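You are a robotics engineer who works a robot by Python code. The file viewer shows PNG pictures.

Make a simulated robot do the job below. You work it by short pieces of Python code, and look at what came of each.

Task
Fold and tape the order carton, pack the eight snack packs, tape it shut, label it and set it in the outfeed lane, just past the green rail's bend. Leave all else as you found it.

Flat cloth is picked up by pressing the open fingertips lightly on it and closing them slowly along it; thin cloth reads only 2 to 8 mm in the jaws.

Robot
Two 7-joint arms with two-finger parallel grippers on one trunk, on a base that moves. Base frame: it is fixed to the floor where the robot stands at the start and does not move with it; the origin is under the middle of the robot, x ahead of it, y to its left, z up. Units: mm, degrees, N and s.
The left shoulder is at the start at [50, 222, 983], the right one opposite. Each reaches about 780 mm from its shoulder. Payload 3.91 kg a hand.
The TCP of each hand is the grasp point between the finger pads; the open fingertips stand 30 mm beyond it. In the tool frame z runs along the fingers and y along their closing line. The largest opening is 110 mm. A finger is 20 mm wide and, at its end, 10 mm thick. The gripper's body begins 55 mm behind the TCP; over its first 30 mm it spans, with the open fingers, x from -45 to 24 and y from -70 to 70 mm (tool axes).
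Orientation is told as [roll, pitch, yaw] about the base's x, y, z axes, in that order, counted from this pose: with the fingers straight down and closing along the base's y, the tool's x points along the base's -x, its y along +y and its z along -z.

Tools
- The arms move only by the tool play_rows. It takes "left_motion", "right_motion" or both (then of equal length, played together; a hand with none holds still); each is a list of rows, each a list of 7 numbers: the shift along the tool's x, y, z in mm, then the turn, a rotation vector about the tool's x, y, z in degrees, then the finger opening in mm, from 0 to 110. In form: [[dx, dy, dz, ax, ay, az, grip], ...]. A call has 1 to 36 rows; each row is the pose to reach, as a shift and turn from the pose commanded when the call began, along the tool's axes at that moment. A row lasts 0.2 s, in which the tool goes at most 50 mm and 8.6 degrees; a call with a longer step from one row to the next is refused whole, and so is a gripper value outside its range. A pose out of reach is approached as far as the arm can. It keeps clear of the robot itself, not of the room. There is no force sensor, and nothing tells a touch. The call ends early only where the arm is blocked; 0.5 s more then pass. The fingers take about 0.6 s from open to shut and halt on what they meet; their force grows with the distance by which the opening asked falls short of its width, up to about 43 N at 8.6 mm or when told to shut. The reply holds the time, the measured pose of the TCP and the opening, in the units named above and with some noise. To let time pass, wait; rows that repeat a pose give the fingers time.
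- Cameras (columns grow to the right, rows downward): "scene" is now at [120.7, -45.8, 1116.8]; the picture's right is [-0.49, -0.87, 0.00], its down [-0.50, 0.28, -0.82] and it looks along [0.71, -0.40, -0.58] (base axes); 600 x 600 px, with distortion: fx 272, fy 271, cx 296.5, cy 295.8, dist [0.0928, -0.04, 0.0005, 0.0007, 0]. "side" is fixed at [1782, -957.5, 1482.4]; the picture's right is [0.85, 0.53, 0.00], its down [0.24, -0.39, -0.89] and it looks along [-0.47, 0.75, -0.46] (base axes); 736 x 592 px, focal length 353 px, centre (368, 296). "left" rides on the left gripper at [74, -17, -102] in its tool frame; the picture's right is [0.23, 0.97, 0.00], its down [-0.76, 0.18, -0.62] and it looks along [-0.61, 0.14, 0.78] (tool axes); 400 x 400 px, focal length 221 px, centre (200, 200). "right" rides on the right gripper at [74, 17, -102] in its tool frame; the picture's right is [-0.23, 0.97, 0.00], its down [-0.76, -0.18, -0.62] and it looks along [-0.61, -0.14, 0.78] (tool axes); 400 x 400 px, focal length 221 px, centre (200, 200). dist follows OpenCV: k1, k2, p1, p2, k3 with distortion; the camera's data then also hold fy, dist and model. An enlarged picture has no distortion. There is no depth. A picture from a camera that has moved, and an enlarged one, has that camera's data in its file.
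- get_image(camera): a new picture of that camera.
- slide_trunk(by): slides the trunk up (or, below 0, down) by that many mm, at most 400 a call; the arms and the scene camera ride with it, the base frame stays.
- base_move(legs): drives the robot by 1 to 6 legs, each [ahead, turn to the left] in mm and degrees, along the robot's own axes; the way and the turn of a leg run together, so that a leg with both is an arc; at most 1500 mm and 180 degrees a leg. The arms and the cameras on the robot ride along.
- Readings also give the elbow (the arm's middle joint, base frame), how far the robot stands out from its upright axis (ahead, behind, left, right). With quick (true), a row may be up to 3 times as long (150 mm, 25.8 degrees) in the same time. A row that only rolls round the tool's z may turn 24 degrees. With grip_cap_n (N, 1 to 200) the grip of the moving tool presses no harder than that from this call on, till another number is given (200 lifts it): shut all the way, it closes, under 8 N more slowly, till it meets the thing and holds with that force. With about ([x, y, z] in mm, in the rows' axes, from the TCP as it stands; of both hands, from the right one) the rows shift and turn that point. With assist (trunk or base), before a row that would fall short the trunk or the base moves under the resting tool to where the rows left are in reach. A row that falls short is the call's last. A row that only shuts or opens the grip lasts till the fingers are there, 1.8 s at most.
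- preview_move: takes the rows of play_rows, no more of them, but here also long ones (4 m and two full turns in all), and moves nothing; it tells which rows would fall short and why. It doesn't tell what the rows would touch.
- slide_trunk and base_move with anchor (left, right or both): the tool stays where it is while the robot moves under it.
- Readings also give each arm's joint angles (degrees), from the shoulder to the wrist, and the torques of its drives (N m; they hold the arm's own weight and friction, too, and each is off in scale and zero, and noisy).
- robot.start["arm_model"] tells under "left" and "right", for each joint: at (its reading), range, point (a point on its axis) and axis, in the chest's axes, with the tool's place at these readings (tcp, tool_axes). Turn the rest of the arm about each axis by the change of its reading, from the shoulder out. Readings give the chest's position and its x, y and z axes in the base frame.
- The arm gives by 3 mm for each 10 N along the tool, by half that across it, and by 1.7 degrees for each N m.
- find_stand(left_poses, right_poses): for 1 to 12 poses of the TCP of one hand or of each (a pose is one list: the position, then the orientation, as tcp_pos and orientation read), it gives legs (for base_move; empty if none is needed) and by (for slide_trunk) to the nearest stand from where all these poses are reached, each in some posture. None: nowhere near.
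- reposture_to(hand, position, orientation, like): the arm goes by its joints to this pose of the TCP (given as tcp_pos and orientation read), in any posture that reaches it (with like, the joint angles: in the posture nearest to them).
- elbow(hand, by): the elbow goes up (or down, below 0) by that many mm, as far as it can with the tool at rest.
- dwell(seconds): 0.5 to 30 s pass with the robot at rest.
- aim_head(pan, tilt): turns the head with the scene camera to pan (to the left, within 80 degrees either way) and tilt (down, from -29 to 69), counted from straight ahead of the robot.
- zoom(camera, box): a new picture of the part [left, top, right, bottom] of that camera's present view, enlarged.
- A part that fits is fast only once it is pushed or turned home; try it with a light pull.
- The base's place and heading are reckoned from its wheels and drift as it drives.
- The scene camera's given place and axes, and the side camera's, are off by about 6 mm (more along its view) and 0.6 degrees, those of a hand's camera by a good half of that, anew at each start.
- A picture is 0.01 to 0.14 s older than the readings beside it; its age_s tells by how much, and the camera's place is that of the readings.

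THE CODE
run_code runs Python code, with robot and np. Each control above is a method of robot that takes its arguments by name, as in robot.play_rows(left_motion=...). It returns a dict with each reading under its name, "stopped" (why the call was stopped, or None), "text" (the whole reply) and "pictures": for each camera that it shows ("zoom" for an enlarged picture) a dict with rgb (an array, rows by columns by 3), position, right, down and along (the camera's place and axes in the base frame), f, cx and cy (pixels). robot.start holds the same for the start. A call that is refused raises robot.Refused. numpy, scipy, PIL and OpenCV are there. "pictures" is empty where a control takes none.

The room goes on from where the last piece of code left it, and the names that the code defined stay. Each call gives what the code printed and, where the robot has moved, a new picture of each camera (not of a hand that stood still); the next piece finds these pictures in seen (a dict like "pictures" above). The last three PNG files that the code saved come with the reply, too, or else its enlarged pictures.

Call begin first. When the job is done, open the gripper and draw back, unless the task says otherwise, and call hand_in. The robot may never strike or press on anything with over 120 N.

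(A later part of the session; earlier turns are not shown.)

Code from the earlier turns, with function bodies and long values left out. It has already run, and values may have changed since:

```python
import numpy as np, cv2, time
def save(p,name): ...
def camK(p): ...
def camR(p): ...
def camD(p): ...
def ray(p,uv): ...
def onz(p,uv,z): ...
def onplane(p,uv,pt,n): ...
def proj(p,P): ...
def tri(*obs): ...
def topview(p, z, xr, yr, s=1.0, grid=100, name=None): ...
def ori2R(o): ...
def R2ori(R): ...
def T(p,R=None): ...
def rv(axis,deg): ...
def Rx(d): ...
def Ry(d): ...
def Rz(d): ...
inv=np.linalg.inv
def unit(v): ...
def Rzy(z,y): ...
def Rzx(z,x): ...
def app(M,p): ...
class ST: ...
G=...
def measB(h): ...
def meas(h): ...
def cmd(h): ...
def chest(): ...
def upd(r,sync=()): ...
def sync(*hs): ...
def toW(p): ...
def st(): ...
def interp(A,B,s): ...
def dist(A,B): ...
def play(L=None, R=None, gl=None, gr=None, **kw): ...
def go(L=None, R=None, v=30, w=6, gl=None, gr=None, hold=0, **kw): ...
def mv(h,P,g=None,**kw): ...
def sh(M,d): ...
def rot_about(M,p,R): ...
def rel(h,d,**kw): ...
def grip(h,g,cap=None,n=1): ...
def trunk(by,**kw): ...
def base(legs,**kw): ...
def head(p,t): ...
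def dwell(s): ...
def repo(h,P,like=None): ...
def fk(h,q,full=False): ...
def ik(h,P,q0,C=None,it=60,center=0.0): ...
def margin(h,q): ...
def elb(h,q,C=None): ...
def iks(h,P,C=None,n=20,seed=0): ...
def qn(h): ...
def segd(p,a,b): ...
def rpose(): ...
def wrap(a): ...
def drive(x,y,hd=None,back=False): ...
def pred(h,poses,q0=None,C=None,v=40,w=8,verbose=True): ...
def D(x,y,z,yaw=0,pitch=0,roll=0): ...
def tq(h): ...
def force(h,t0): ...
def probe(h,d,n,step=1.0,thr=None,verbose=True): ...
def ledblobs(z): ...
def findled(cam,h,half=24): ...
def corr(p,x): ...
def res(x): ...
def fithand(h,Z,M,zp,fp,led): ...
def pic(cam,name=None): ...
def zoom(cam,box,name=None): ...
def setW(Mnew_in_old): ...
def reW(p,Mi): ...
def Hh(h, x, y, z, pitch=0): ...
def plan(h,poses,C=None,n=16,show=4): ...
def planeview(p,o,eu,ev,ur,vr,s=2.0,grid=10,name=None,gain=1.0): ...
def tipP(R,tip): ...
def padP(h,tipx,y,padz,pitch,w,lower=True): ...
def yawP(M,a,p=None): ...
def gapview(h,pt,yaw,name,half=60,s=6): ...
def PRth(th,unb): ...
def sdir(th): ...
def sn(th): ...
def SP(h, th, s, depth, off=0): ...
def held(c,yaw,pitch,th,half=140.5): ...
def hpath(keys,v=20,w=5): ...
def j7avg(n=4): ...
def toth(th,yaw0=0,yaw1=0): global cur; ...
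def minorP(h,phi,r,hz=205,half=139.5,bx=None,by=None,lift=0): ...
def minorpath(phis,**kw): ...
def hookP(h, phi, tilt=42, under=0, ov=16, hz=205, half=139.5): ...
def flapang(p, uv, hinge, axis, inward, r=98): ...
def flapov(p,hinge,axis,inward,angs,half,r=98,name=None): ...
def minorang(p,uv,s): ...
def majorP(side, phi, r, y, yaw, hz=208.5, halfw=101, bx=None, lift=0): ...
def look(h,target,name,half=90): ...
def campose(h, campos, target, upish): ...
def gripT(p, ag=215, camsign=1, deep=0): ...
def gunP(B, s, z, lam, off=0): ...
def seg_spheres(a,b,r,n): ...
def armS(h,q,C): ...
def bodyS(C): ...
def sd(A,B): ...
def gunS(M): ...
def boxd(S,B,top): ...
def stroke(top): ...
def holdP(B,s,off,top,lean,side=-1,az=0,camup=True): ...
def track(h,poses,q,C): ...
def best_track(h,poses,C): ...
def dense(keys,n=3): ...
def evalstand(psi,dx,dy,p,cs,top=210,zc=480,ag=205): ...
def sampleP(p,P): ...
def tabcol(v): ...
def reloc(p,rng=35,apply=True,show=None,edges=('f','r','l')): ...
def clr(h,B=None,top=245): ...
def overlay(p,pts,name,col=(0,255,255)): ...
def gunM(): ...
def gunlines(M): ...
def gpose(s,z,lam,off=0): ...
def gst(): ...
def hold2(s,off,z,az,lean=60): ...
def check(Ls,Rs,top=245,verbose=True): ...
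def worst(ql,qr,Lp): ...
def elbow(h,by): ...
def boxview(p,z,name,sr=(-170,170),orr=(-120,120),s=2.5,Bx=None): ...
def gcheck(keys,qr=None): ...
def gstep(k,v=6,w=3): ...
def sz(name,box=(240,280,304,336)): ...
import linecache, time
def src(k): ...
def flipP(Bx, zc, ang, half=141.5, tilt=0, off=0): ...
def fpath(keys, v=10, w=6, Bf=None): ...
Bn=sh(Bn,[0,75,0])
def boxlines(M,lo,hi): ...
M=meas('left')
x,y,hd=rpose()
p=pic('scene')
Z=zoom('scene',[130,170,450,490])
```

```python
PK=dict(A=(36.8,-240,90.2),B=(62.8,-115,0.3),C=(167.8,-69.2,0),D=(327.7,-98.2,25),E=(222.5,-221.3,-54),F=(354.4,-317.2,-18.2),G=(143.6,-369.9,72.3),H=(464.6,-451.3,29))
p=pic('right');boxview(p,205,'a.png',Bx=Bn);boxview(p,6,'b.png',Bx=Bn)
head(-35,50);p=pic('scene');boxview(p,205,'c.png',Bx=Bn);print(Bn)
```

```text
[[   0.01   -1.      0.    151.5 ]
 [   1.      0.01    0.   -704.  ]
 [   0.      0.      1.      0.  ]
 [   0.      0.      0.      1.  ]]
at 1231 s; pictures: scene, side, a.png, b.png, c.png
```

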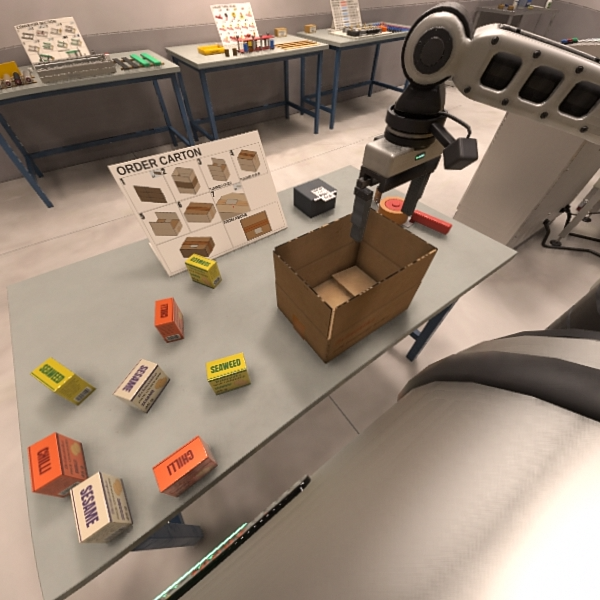

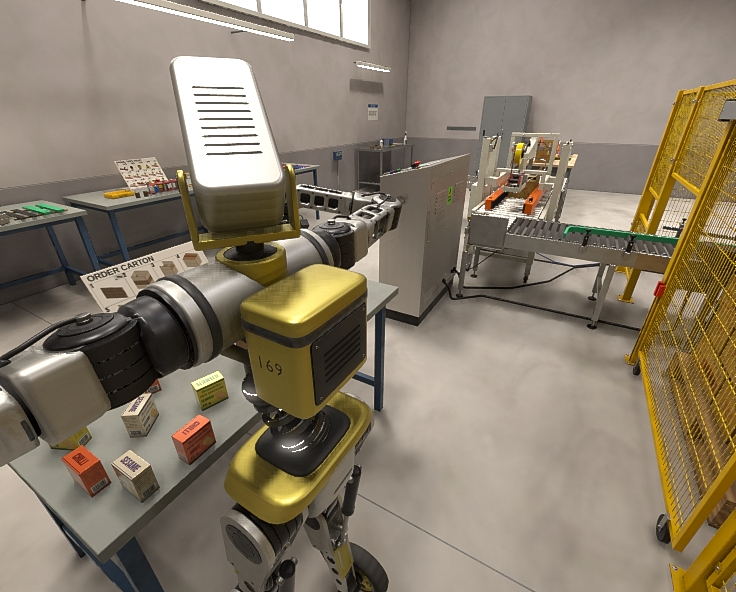

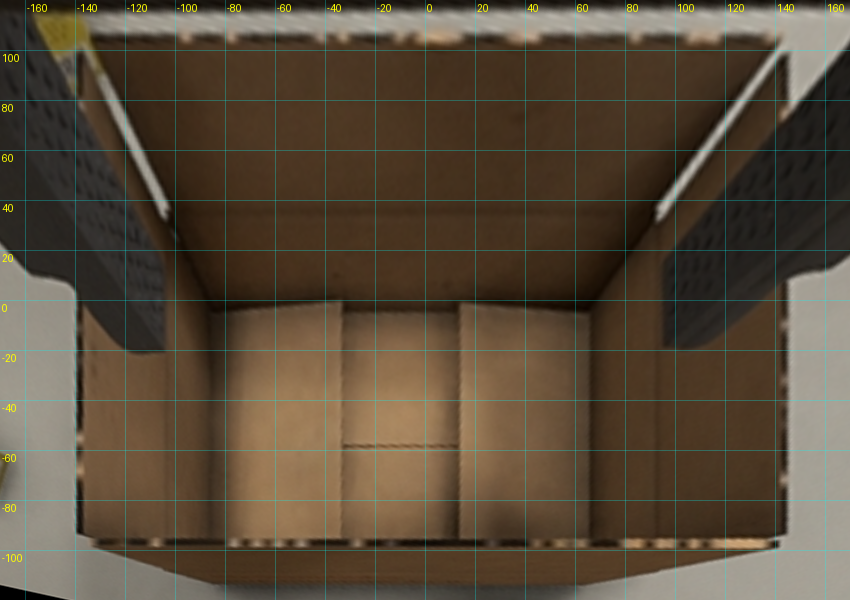

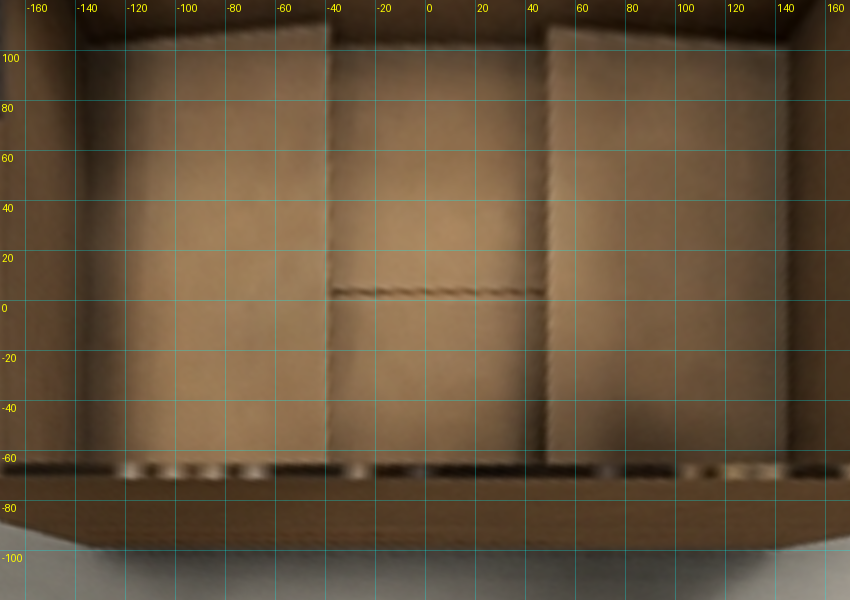

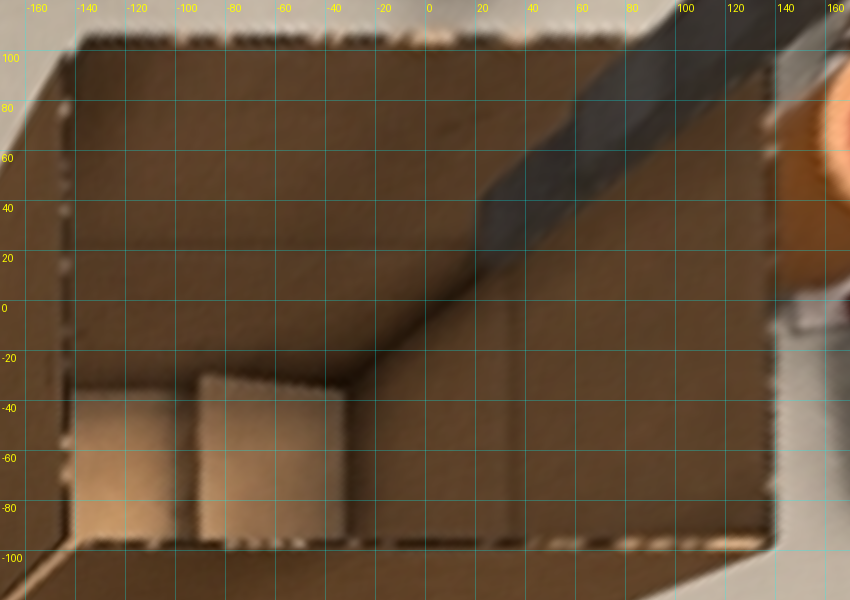

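```python
Bn=Bn@T([-1.5,-3.6,0]);B=Bn.copy()
def boxpts(lo,hi,n=3):
    g=np.stack(np.meshgrid(*[np.linspace(lo[i],hi[i],n) for i in range(3)]),-1).reshape(-1,3);return g
def cylpts(r,z0,z1): return np.array([[r*np.cos(t),r*np.sin(t),z] for t in np.arange(0,6.28,0.4) for z in np.linspace(z0,z1,4)])
def handpts(h,w=86):
    cy=17 if h=='right' else -17
    return np.vstack([boxpts([-10,-w/2-14,-55],[10,w/2+14,30]),boxpts([-24,-60,-105],[24,60,-55]),boxpts([-45,-30,-100],[-24,30,-55]),boxpts([55,cy-22,-130],[97,cy+22,-90]),cylpts(40,-150,-105),cylpts(45,-230,-150)])
def packgrip(lean,flip=False,zt=56):
    # tool pose in pack frame (x long axis, y thin axis, z up); camera toward +y (or -y if flip); lean>0: wrist away from camera side
    l=np.radians(lean);sy=-1 if flip else 1
    z=np.array([0,sy*np.sin(l),-np.cos(l)]);x=np.array([0,sy*np.cos(l),np.sin(l)])
    return T(np.array([0,0,zt-8])-8*z,Rzx(z,x))
def slotM(s,off,z=10): return B@T([s,off,z])
def inclr(P,h='right',w=86):
    Q=app(inv(B)@P,handpts(h,w));Q=Q[Q[:,2]<215]
    return (138.5-np.abs(Q[:,0]).max()).round(0),(99.5-np.abs(Q[:,1]).max()).round(0)
for off in(-69,-23,23,69):
    for flip in(False,True):
        r=[(l,inclr(slotM(71,off)@packgrip(l,flip))[1]) for l in range(-35,41,5)]
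        print(off,'cam to robot' if not flip else 'cam away',[(l,int(c)) for l,c in r if c>=2])
print(inclr(slotM(71,0)@packgrip(0)))
```

```text
-69 cam to robot [(-35, 10), (-30, 11), (-25, 12), (-20, 10), (-15, 3)]
-69 cam away [(35, 7)]
-23 cam to robot [(-10, 3), (-5, 14), (0, 26), (5, 18), (10, 5)]
-23 cam away [(15, 8), (20, 19), (25, 4)]
23 cam to robot [(15, 8), (20, 19), (25, 4)]
23 cam away [(-10, 3), (-5, 14), (0, 26), (5, 18), (10, 5)]
69 cam to robot [(35, 7)]
69 cam away [(-35, 10), (-30, 11), (-25, 12), (-20, 10), (-15, 3)]
(np.float64(8.0), np.float64(2.0))
at 1231 s; pictures: none, as the robot has not moved
```

```python
SL={-69:(-22,False),-23:(0,False),23:(0,True),69:(-22,True)}
def packM(k,opt=0):
    x,y,a=PK[k];return T([x,y,0],Rz(a+180*opt))
def yawvia(P0,P1,sense):
    # intermediate poses for a turn about the vertical in the given sense (+1 ccw)
    a0=np.degrees(np.arctan2(P0[1,1],P0[0,1]));a1=np.degrees(np.arctan2(P1[1,1],P1[0,1]))
    d=(a1-a0)%360 if sense>0 else -((a0-a1)%360)
    R1=Rz(-d)@P1[:3,:3];n=max(1,int(np.ceil(abs(d)/60)));out=[]
    for i in range(1,n+1):
        t=i/n;M=interp(P0,T(P1[:3,3],R1),t);out.append(T(M[:3,3],Rz(d*t)@M[:3,:3]))
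    return out,d
def bestvia(h,P0,P1,q,after=()):
    res=[]
    for sense in(1,-1):
        v,d=yawvia(P0,P1,sense)
        if abs(d)>300: continue
        qe,w,m=pred(h,v+list(after),q,verbose=False,v=80,w=15);res.append((w>1.5,-min(m,12),abs(d),v,qe,w,m,d))
    res.sort(key=lambda r:r[:3]);return res[0][3:]
ZC=305
def upP(P,z): return sh(P,[0,0,z-P[2,3]])
def planpack(k,s,off,q0=None,P0=None,verbose=True):
    TGp=packgrip(*SL[off]);Pp=slotM(s,off)@TGp;out=[]
    for opt in(0,1):
        Pk=packM(k,opt)@TGp
        v1,q1,w1,m1,d1=bestvia('right',cmd('right') if P0 is None else P0,upP(Pk,ZC),qn('right') if q0 is None else q0,[Pk,upP(Pk,ZC)])
        v2,q2,w2,m2,d2=bestvia('right',upP(Pk,ZC),upP(Pp,ZC),q1,[Pp,upP(Pp,ZC)])
        out.append((max(w1,w2)>1.5,-min(m1,m2,12),abs(d1)+abs(d2),opt,v1,v2,Pk,Pp,max(w1,w2),min(m1,m2),q2))
    out.sort(key=lambda r:r[:3]);o=out[0]
    if verbose: print(k,s,off,'opt',o[3],'err %.0f margin %.0f turn %.0f'%(o[8],o[9],o[2]),o[10].round(0))
    return o
t=time.time()
for k in 'AGEBCF':
    for s,off in[(-71,-69),(-71,-23),(-71,23),(-71,69),(71,69)]: planpack(k,s,off)
print(time.time()-t)
```

```text
A -71 -69 opt 1 err 0 margin 10 turn 361 [ 58.  79. -51.  92.  81. -76.  10.]
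A -71 -23 opt 1 err 0 margin 11 turn 361 [  64.   73.  -52.   85.   81. -102.    8.]
A -71 23 opt 1 err 0 margin 0 turn 179 [  60.   83.  -53.   96.   87.  -98. -169.]
A -71 69 opt 1 err 6 margin 0 turn 179 [ 111.   78. -114.   89.   98. -109. -170.]
A 71 69 opt 0 err 0 margin 9 turn 181 [ 100.   70. -100.  107.  106. -106. -142.]
G -71 -69 opt 0 err 0 margin 13 turn 35 [ 40.  74. -28.  92.  75. -82.   9.]
G -71 -23 opt 0 err 0 margin 13 turn 35 [  65.   73.  -53.   85.   82. -102.    8.]
G -71 23 opt 1 err 0 margin 0 turn 215 [  59.   83.  -52.   96.   87.  -98. -169.]
G -71 69 opt 0 err 3 margin 0 turn 179 [ 111.   78. -114.   89.   98. -109. -170.]
G 71 69 opt 0 err 0 margin 9 turn 179 [  99.   70.  -99.  107.  106. -106. -142.]
E -71 -69 opt 1 err 0 margin 18 turn 73 [ 60.  79. -53.  92.  81. -75.  10.]
E -71 -23 opt 1 err 0 margin 11 turn 73 [  60.   72.  -46.   85.   79. -104.    8.]
E -71 23 opt 0 err 0 margin 0 turn 179 [  49.   82.  -40.   96.   86. -100. -170.]
E -71 69 opt 0 err 3 margin 0 turn 179 [ 111.   78. -114.   89.   98. -109. -170.]
E 71 69 opt 0 err 0 margin 8 turn 179 [  96.   70.  -96.  107.  105. -107. -142.]
B -71 -69 opt 1 err 0 margin 9 turn 181 [ 47.  77. -37.  92.  78. -79.   9.]
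B -71 -23 opt 1 err 0 margin 0 turn 181 [  44.   62.  -18.   85.   65. -115.    4.]
B -71 23 opt 0 err 0 margin 0 turn 179 [  48.   82.  -39.   96.   85. -100. -170.]
B -71 69 opt 0 err 3 margin 0 turn 179 [ 111.   78. -114.   89.   98. -109. -170.]
B 71 69 opt 0 err 0 margin 8 turn 179 [  96.   70.  -96.  107.  105. -107. -142.]
C -71 -69 opt 0 err 257 margin 0 turn 179 [  59.    3.   52.   92.  -30. -115.  -61.]
C -71 -23 opt 0 err 163 margin 0 turn 179 [  70.   -1.   61.   85.  -65. -115.  -73.]
C -71 23 opt 0 err 160 margin 0 turn 179 [  48.   82.  -39.   96.   85. -100. -170.]
C -71 69 opt 0 err 10 margin 0 turn 179 [ 111.   78. -114.   89.   98. -109. -170.]
C 71 69 opt 0 err 10 margin 0 turn 179 [  91.   70.  -90.  107.  104. -109. -141.]
F -71 -69 opt 1 err 5 margin 6 turn 144 [ 52.  78. -43.  92.  79. -77.  10.]
F -71 -23 opt 0 err 30 margin 1 turn 216 [  45.   63.  -21.   85.   67. -114.    4.]
F -71 23 opt 0 err 30 margin 0 turn 179 [  48.   82.  -39.   96.   85. -100. -170.]
F -71 69 opt 0 err 5 margin 0 turn 179 [ 111.   78. -114.   89.   98. -109. -170.]
F 71 69 opt 0 err 5 margin 6 turn 179 [  96.   70.  -96.  107.  105. -107. -142.]
161.07730269432068
at 1231 s; pictures: none, as the robot has not moved
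```

```python
head(-20,55)
sync();mv('left',D(60,200,340,0))
def packview(h,M,name,z=70,half=70):
    p=pic(h);return planeview(p,M[:3,3]+[0,0,z],M[:3,0],M[:3,1],(-half,half),(-50,50),4,10,name)
def approach(k,s,off):
    o=planpack(k,s,off);assert o[8]<1.5
    G.job=(k,s,off,o)
    mv('right',o[4],g=100,v=35);mv('right',upP(o[6],125),v=25)
    packview('right',packM(k,o[3]),'a.png')
approach('G',-71,-69);st()
```

```text
G -71 -69 opt 0 err 0 margin 13 turn 35 [ 40.  74. -28.  92.  75. -82.   9.]
left pos [ 59.9 198.3 340.7] z [ 0.  0. -1.] y [-0.01  1.    0.  ] w 110.0 err [-0.1 -1.7  0.7] aerr [0.  0.  0.3] q [ 81. 102. -71. 110.  95. -99.  10.]
right pos [ 138.4 -371.6  124.9] z [ 0.35 -0.12 -0.93] y [ 0.3   0.95 -0.  ] w 99.8 err [-2.3 -2.7 -0.1] aerr [-0.2  0.2  0.3] q [  71.   26. -104.  113.   44.  -85.  112.]
chest [-243.1 -287.5  471.3] hd -1.1 t 1238.0
at 1238 s; pictures: scene, right, left, side, a.png
```

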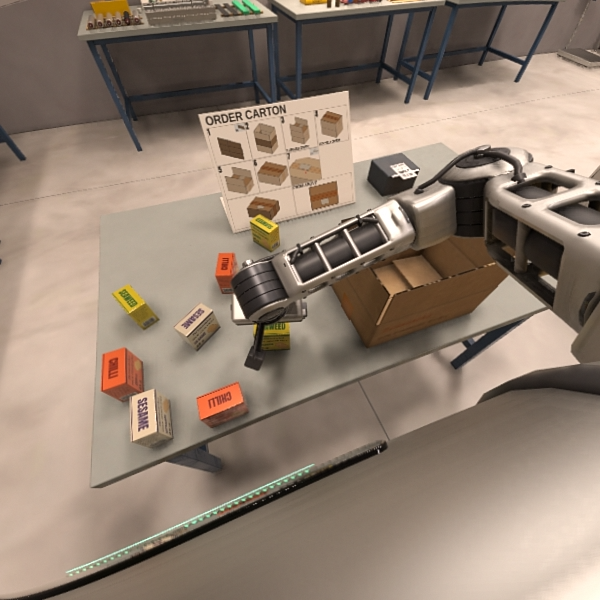

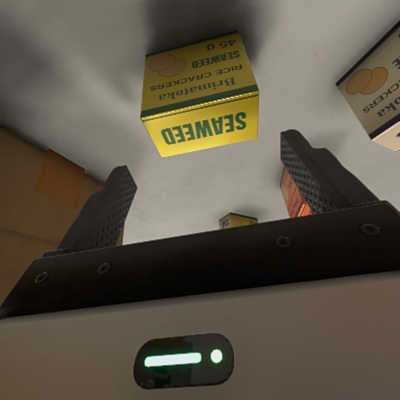

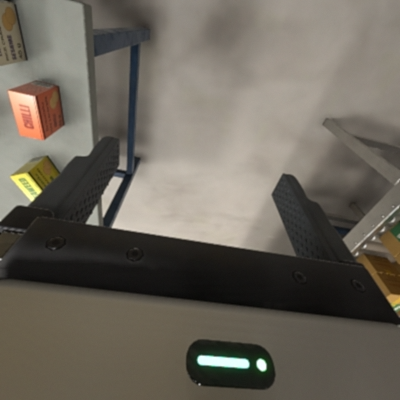

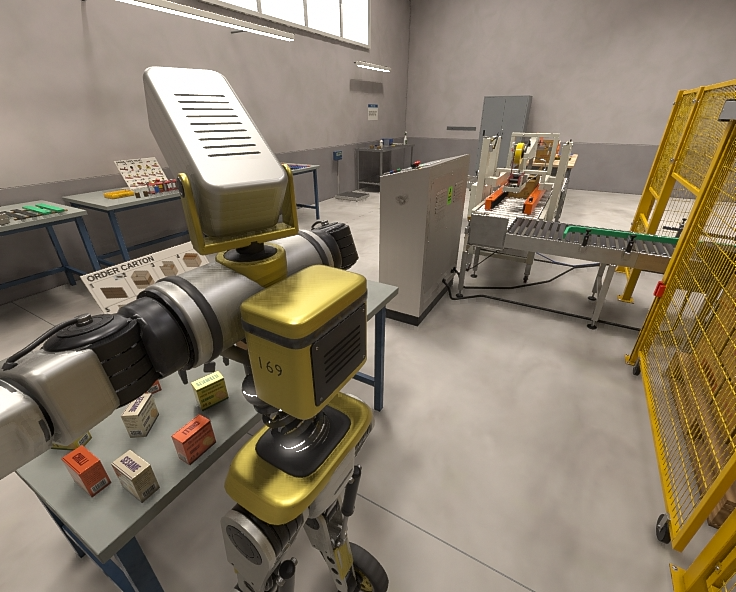

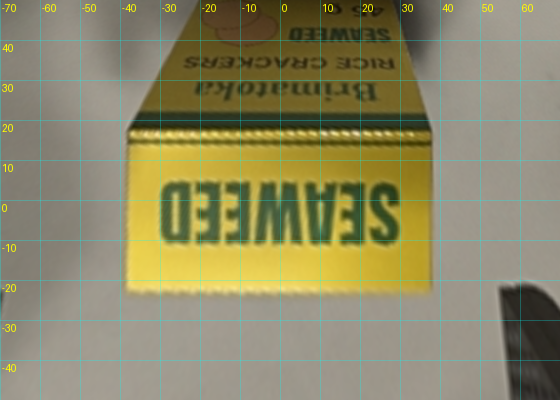

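```python
s6=''.join(linecache.cache['code6'][2]);i=s6.find('def sync');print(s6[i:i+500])
def pick():
    k,s,off,o=G.job;Pk=o[6];sync('right')
    mv('right',upP(Pk,80),v=15);sync('right');mv('right',Pk,v=10)
    grip('right',0,cap=15);dwell(0.5)
    for i in range(3):
        w=G.r['right_width'] if 'right_width' in G.r else None
        break
    st()
    G.TGp=inv(packM(k,o[3]))@meas('right')
    packview('right',packM(k,o[3]),'a.png')
pick();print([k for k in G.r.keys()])
```

```text
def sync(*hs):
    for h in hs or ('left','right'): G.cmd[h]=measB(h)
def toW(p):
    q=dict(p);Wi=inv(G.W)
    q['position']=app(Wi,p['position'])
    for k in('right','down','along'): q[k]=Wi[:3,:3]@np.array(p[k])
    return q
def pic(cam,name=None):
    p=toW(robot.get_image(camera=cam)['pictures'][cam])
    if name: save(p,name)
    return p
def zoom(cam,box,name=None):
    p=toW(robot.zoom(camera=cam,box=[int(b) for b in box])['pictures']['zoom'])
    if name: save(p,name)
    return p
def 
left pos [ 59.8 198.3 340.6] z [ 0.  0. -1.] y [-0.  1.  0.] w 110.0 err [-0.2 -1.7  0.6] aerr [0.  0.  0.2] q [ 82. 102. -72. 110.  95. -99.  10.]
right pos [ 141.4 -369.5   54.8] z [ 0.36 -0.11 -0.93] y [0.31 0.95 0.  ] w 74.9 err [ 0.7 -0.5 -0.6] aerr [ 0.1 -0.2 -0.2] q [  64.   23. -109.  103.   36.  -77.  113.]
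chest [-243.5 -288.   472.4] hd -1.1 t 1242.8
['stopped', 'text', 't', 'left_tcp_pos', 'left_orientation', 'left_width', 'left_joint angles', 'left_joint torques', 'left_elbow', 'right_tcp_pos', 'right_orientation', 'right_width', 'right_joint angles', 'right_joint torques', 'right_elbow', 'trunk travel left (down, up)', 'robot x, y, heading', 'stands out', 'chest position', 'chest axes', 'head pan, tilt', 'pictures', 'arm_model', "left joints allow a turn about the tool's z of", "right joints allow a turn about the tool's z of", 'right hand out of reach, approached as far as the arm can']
at 1243 s; pictures: scene, right, side, a.png
```

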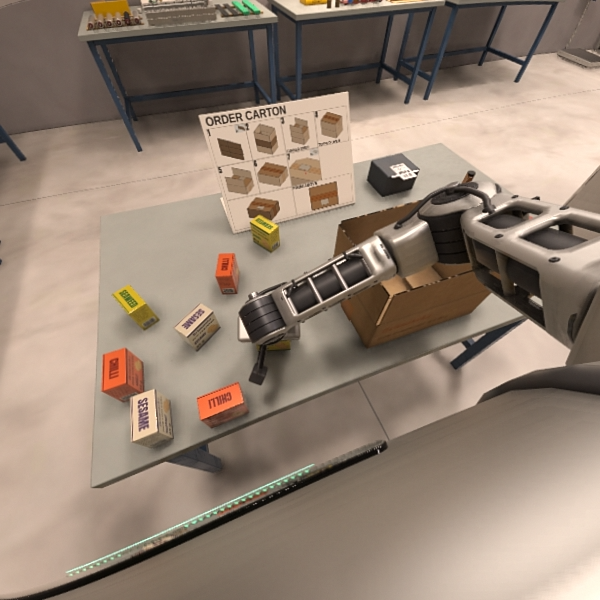

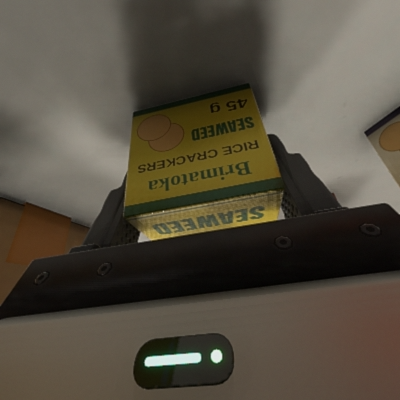

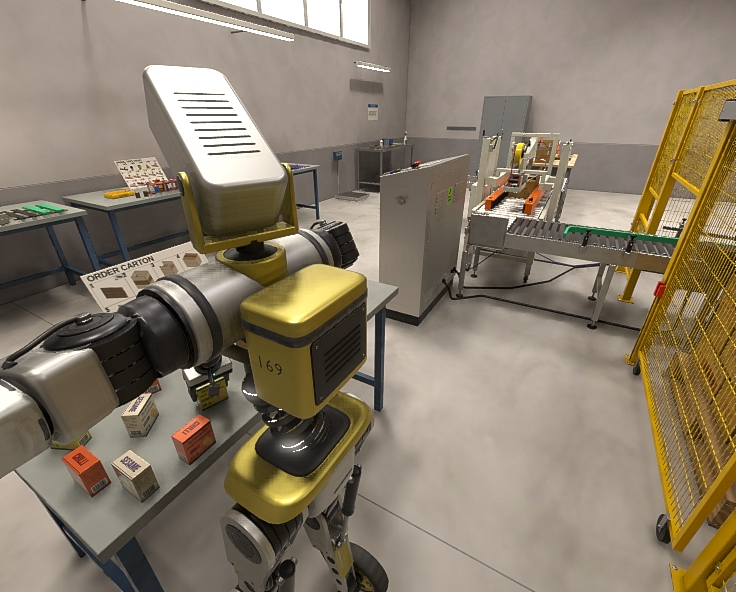

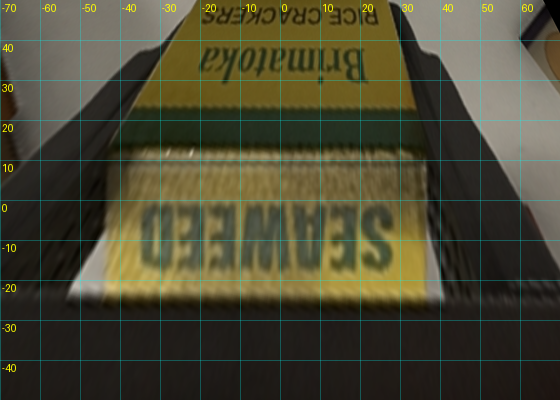

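```python
def carry(zstop=30):
    k,s,off,o=G.job
    mv('right',[upP(o[6],100)],v=15);mv('right',[upP(o[6],ZC)]+o[5],v=35,w=7)
    sync('right');mv('right',upP(o[7],235),v=25);sync('right')
    mv('right',sh(o[7],[0,0,zstop-10]),v=20)
carry();st();print(app(inv(B),meas('right')[:3,3]),inclr(meas('right')));look('scene',app(B,[0,0,150]),'a.png',110);
```

```text
left pos [ 59.8 198.3 340.6] z [ 0.  0. -1.] y [-0.  1.  0.] w 110.0 err [-0.2 -1.7  0.6] aerr [0.  0.  0.2] q [ 85. 102. -75. 110.  94. -99.  10.]
right pos [ 217.8 -777.7   85.4] z [ 0.38 -0.   -0.93] y [0.01 1.   0.  ] w 74.9 err [-2.4 -0.4 -0. ] aerr [ 0.3 -0.1 -0.1] q [ 64.  70. -97.  77.  83. -35.  11.]
chest [-243.3 -288.8  474.7] hd -1.1 t 1251.3
[-71.43 -63.6   85.4 ] (np.float64(7.0), np.float64(15.0))
at 1251 s; pictures: scene, right, side, a.png
```

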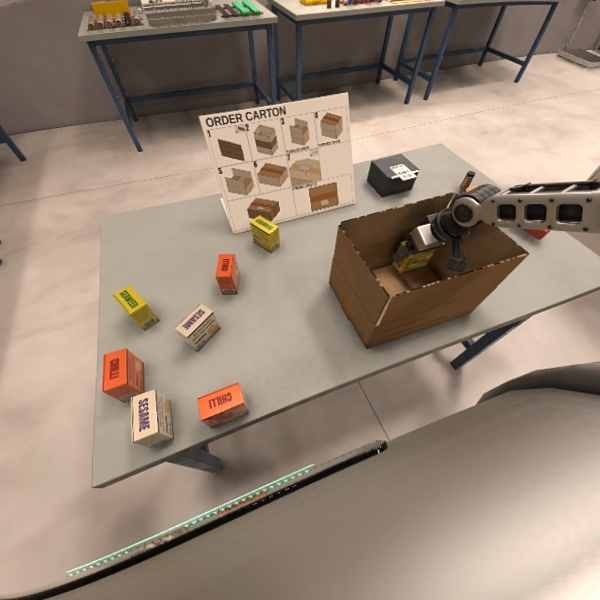

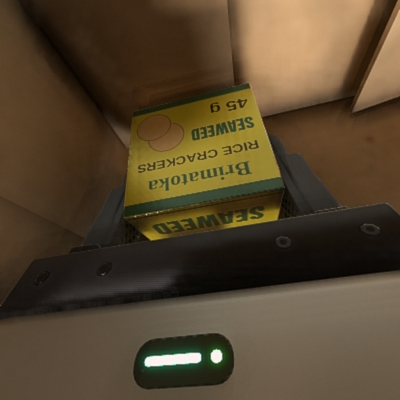

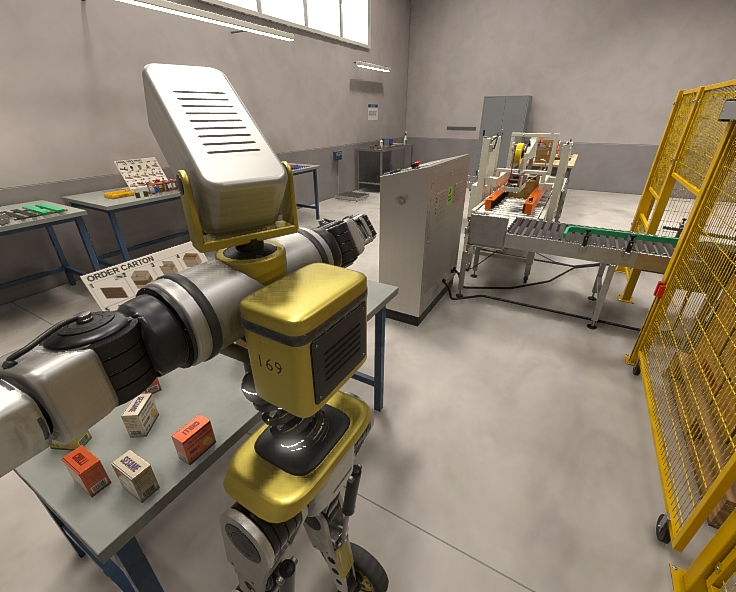

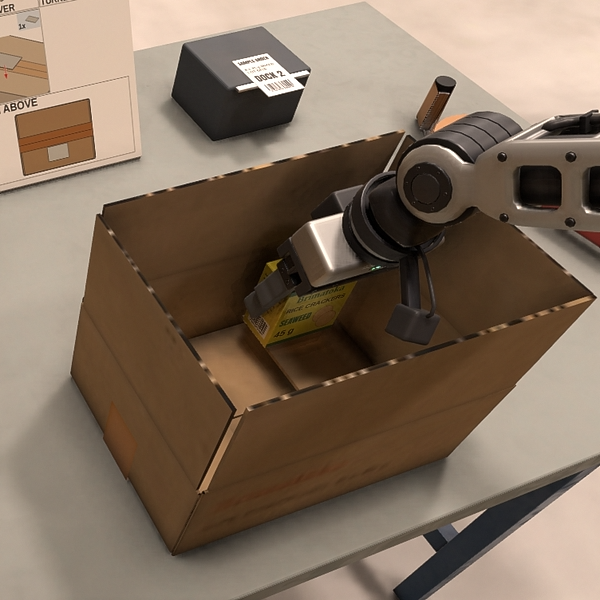

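```python
def rimclr(h,q=None,top=205):
    q=qn(h) if q is None else q;E,pts,_=fk(h,q,True);pts=app(chest(),pts)
    line=np.linspace(pts[3],pts[5],40);t=np.linspace(-1,1,40)
    rim=app(B,np.vstack([np.c_[141*t,np.full(40,o),np.full(40,top)] for o in(-101,101)]+[np.c_[np.full(40,s),101*t,np.full(40,top)] for s in(-140,140)]))
    return np.linalg.norm(line[:,None]-rim[None],axis=2).min().round(0)
def place(zs=(17,14,12,10,8,6.5,5),op=85):
    k,s,off,o=G.job;sync('right')
    mv('right',sh(o[7],[0,0,20-10]),v=8);t0=tq('right')
    for z in zs:
        mv('right',sh(o[7],[0,0,z-10]),v=8);F=force('right',t0);print(z,F.round(1),'rim',rimclr('right'),app(inv(B),meas('right')[:3,3]).round(1))
        if F[2]<-2.5: break
    grip('right',op)
    mv('right',sh(cmd('right'),[0,0,60]),v=12)
    pic('right','b.png')
    mv('right',upP(cmd('right'),ZC),v=30)
print(rimclr('right'),G.r['right_elbow'])
place();packview('right',slotM(-71,-69,10),'a.png',z=72);
```

```text
89.0 [1260.7, -149.4, 1178.2]
17 [ 0.6 -0.9 -0.9] rim 82.0 [-70.1 -66.5  72.1]
14 [ 2.3 -0.6 -3.7] rim 81.0 [-68.4 -66.5  71.4]
at 1257 s; pictures: scene, right, side, b.png, a.png
```

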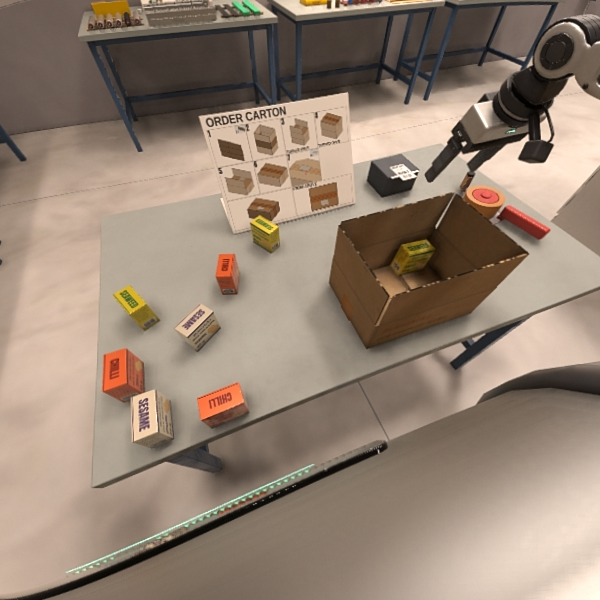

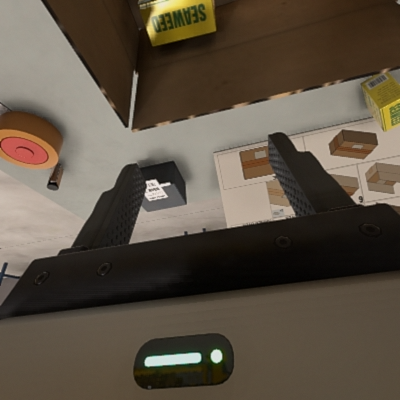

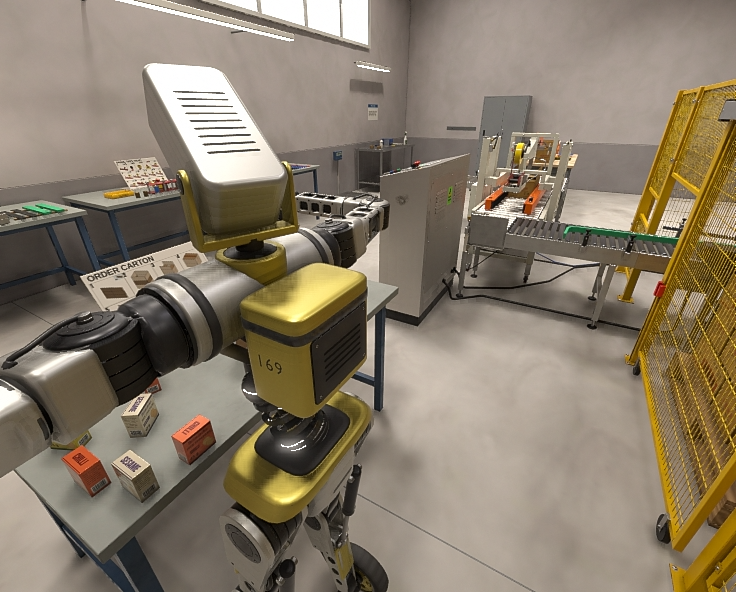

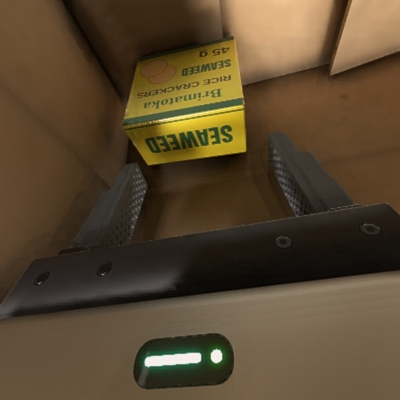

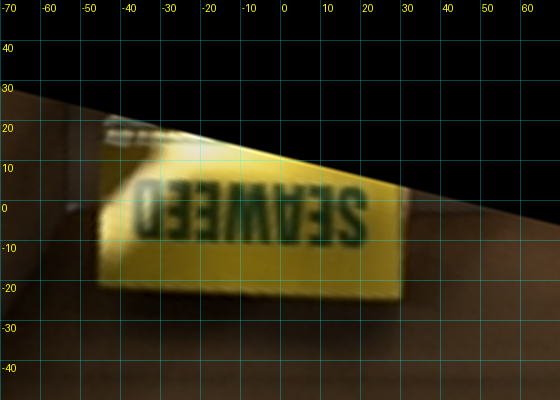

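```python
approach('E',-71,-23);st()
```

```text
E -71 -23 opt 1 err 0 margin 12 turn 73 [ 80.  75. -74.  85.  87. -96.   9.]
left pos [ 59.9 198.3 340.6] z [ 0.  0. -1.] y [-0.  1.  0.] w 110.0 err [-0.1 -1.7  0.6] aerr [0.  0.  0.2] q [  84.  101.  -72.  110.   95. -100.   10.]
right pos [ 225.  -220.5  125.1] z [-0.01  0.   -1.  ] y [-0.59  0.81  0.01] w 99.7 err [2.5 0.8 0.1] aerr [ 0.1  0.4 -0.2] q [ 74.  -7. -97.  56.  80. -77.  28.]
chest [-245.3 -288.   466.1] hd -1.1 t 1262.8
at 1263 s; pictures: scene, right, side, a.png
```

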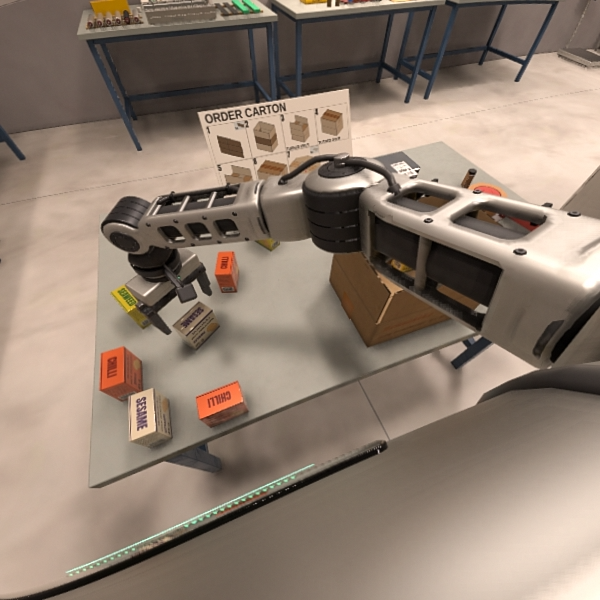

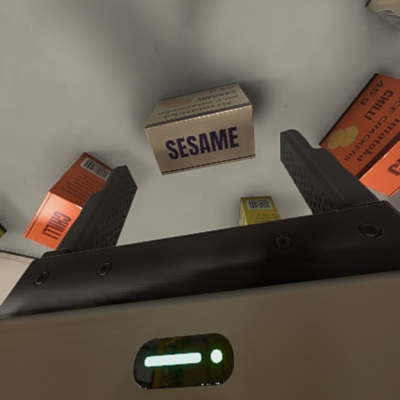

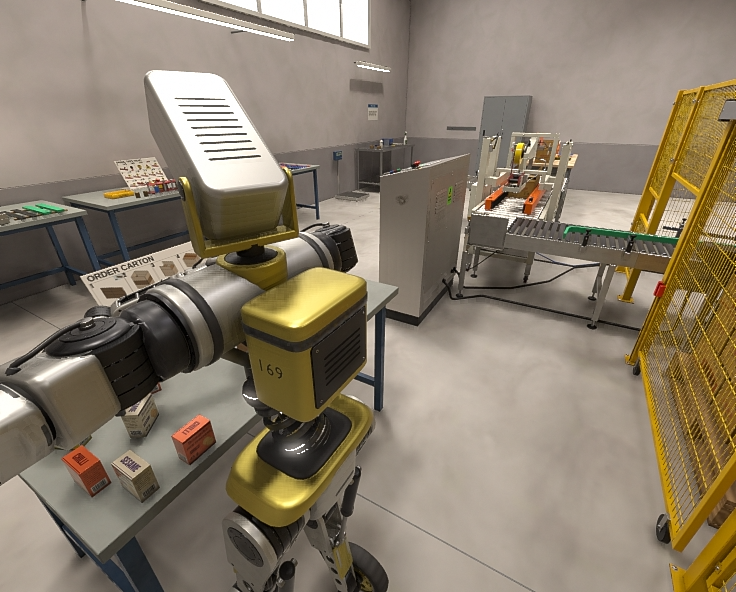

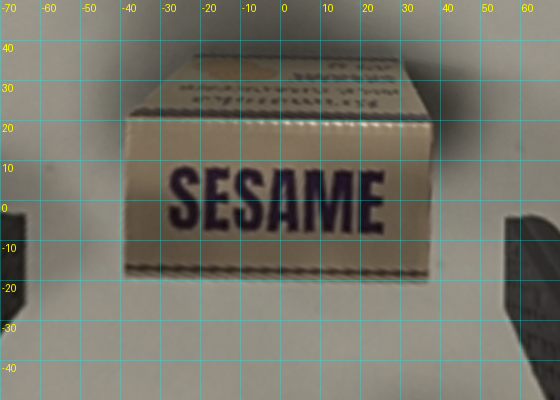

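```python
def pick():
    k,s,off,o=G.job;Pk=o[6];sync('right')
    mv('right',upP(Pk,80),v=15);sync('right');mv('right',Pk,v=10)
    grip('right',0,cap=15);dwell(0.5);w=G.r['right_width'];print('width',w);assert 71<w<79
def place(zs=(17,14,12,10,8,6.5,5),op=85,thr=6.5):
    k,s,off,o=G.job;sync('right')
    mv('right',sh(o[7],[0,0,22-10]),v=8);t0=tq('right')
    for z in zs:
        mv('right',sh(o[7],[0,0,z-10]),v=8);F=force('right',t0);print(z,F.round(1),app(inv(B),meas('right')[:3,3]).round(1))
        if F[2]<-thr: break
    mv('right',sh(cmd('right'),[0,0,1.5]))
    grip('right',op)
    mv('right',sh(cmd('right'),[0,0,65]),v=12)
    pic('right','b.png')
    mv('right',upP(cmd('right'),ZC),v=30)
pick();carry(95);pic('right','a.png');print(inclr(meas('right')),rimclr('right'))
sync('right');mv('right',sh(G.job[3][7],[0,0,25]),v=12);place();look('scene',app(B,[0,0,100]),'c.png',100);
```

```text
width 75.2
(np.float64(6.0), np.float64(31.0)) 152.0
17 [-1.   0.3  2. ] [-69.9 -24.4  73.3]
14 [ 1.  -0.3 -2.6] [-71.  -23.2  72. ]
12 [ 0.4 -0.4 -2.1] [-71.6 -23.2  69.4]
10 [ 0.9 -0.  -3.4] [-71.3 -22.3  67.1]
8 [ 0.8  0.3 -3.9] [-70.5 -23.1  64.8]
6.5 [ 0.9 -0.1 -4.2] [-70.3 -23.2  63.9]
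5 [ 1.  -0.4 -4.4] [-70.6 -22.7  63.1]
at 1287 s; pictures: scene, right, side, a.png, b.png, c.png
```

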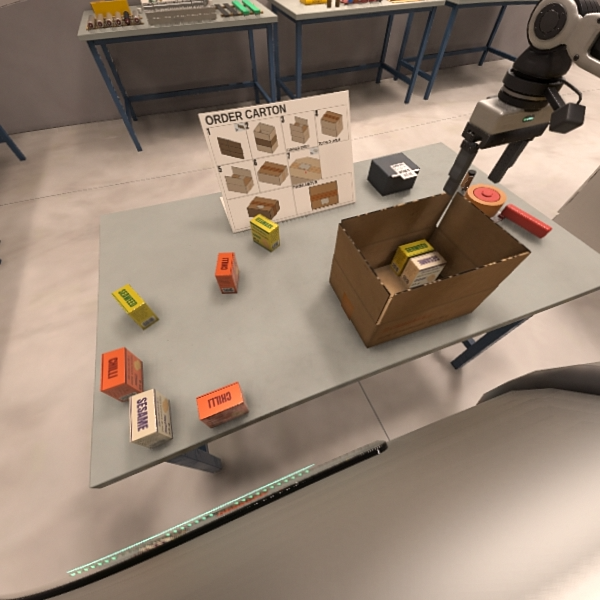

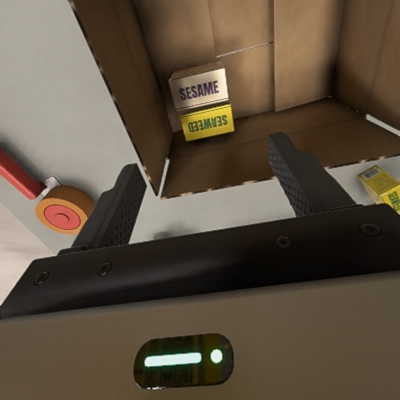

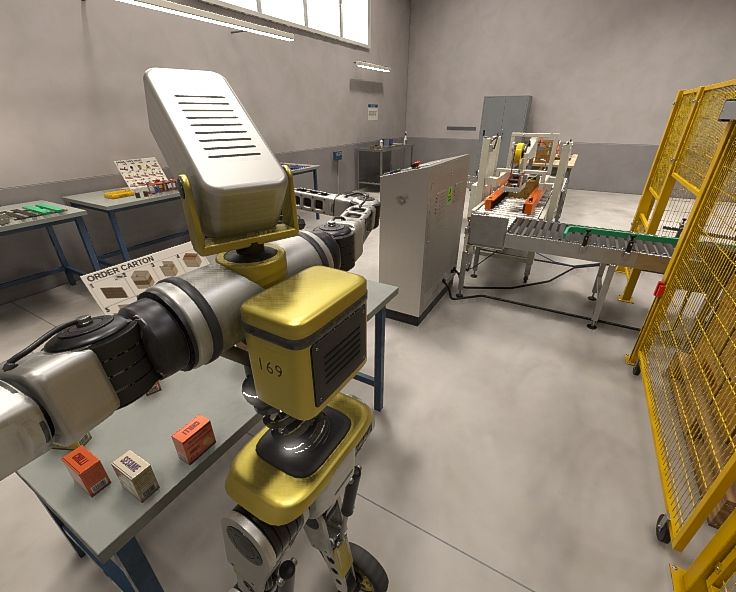

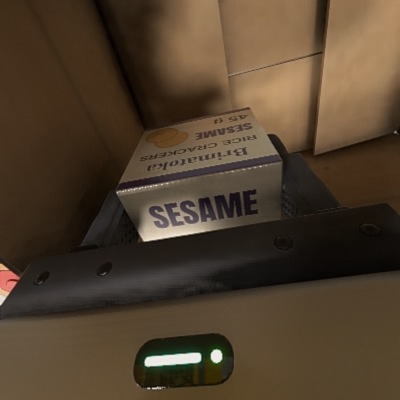

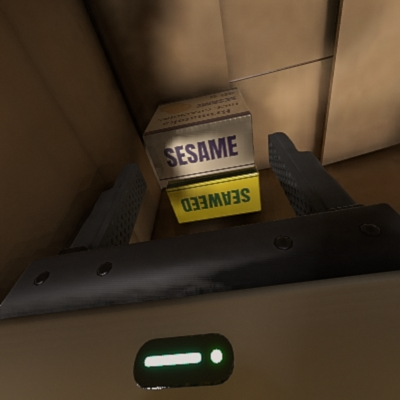

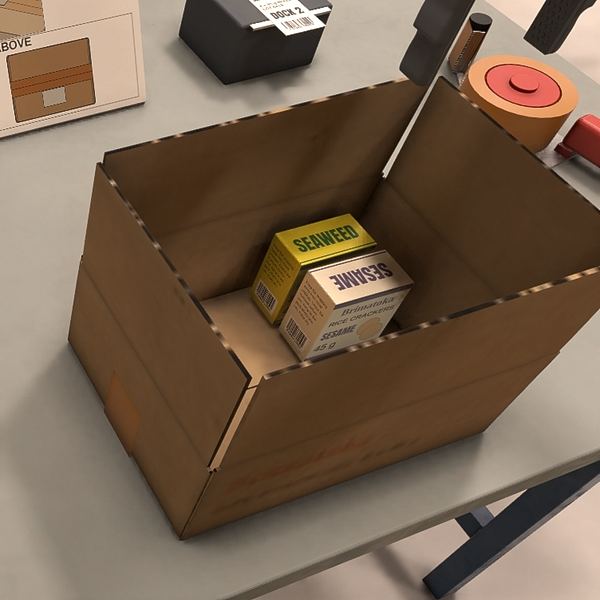

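```python
approach('A',71,-69);st()
```

```text
A 71 -69 opt 1 err 0 margin 20 turn 362 [ 70.  70. -64. 109.  73. -82.  37.]
left pos [ 59.2 199.2 340.2] z [ 0.  0. -1.] y [-0.01  1.    0.  ] w 110.0 err [-0.8 -0.8  0.2] aerr [0.  0.  0.3] q [  80.  102.  -69.  110.   96. -100.   10.]
right pos [  38.5 -239.   125.7] z [-0.38 -0.   -0.93] y [ 0. -1.  0.] w 100.0 err [-1.3  1.   0.7] aerr [-0.1  0.2 -0. ] q [  70.    4. -100.   90.   92.  -81.  -96.]
chest [-243.  -288.   464.6] hd -1.1 t 1296.1
at 1296 s; pictures: scene, right, side, a.png
```

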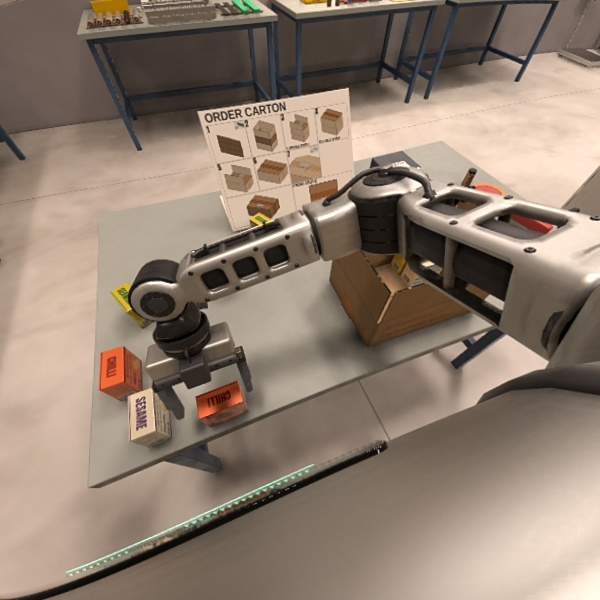

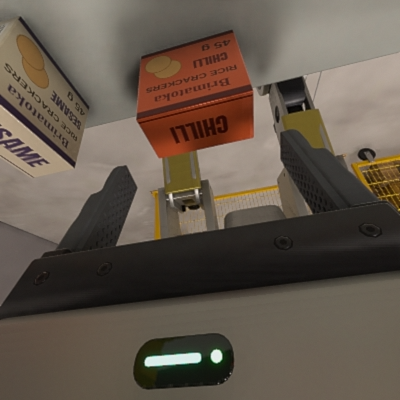

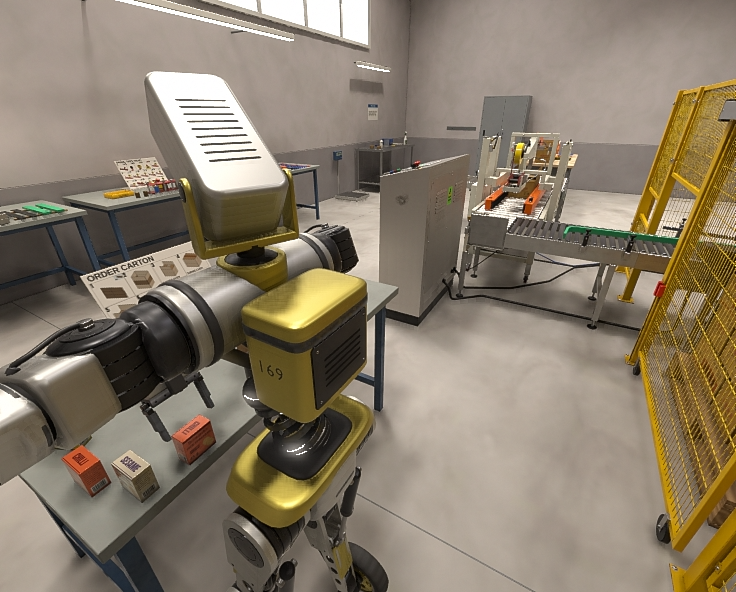

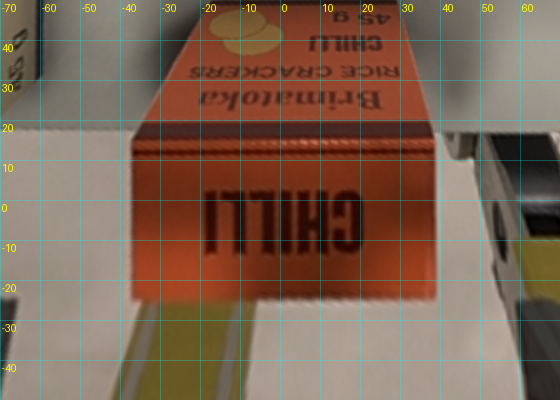

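```python
def fix(dx,dy,da=0):
    k,s,off,o=G.job;M=packM(k,o[3]);o=list(o);o[6]=M@T([dx,dy,0],Rz(da))@inv(M)@o[6];G.job=(k,s,off,o)
def rest():
    pick();carry(95);pic('right','a.png');print(inclr(meas('right')),rimclr('right'))
    sync('right');mv('right',sh(G.job[3][7],[0,0,25]),v=12);place()
fix(0.5,-2);rest();look('scene',app(B,[0,0,100]),'c.png',100);
```

```text
width 74.8
(np.float64(7.0), np.float64(13.0)) 141.0
17 [ 0.7 -0.  -0.9] [ 70.3 -65.1  73.2]
14 [ 0.2  0.1 -0.5] [ 71.8 -64.2  70.2]
12 [-0.1 -0.1  0.4] [ 69.9 -64.8  68.2]
10 [-2.  -0.5  1.9] [ 71.  -64.9  66.3]
8 [-0.3  0.2 -0.2] [ 72.4 -66.2  65.3]
6.5 [-0.3 -0.  -1.6] [ 70.9 -65.5  64.2]
5 [ 1.4  0.6 -5.2] [ 70.8 -65.5  63.9]
at 1322 s; pictures: scene, right, side, a.png, b.png, c.png
```

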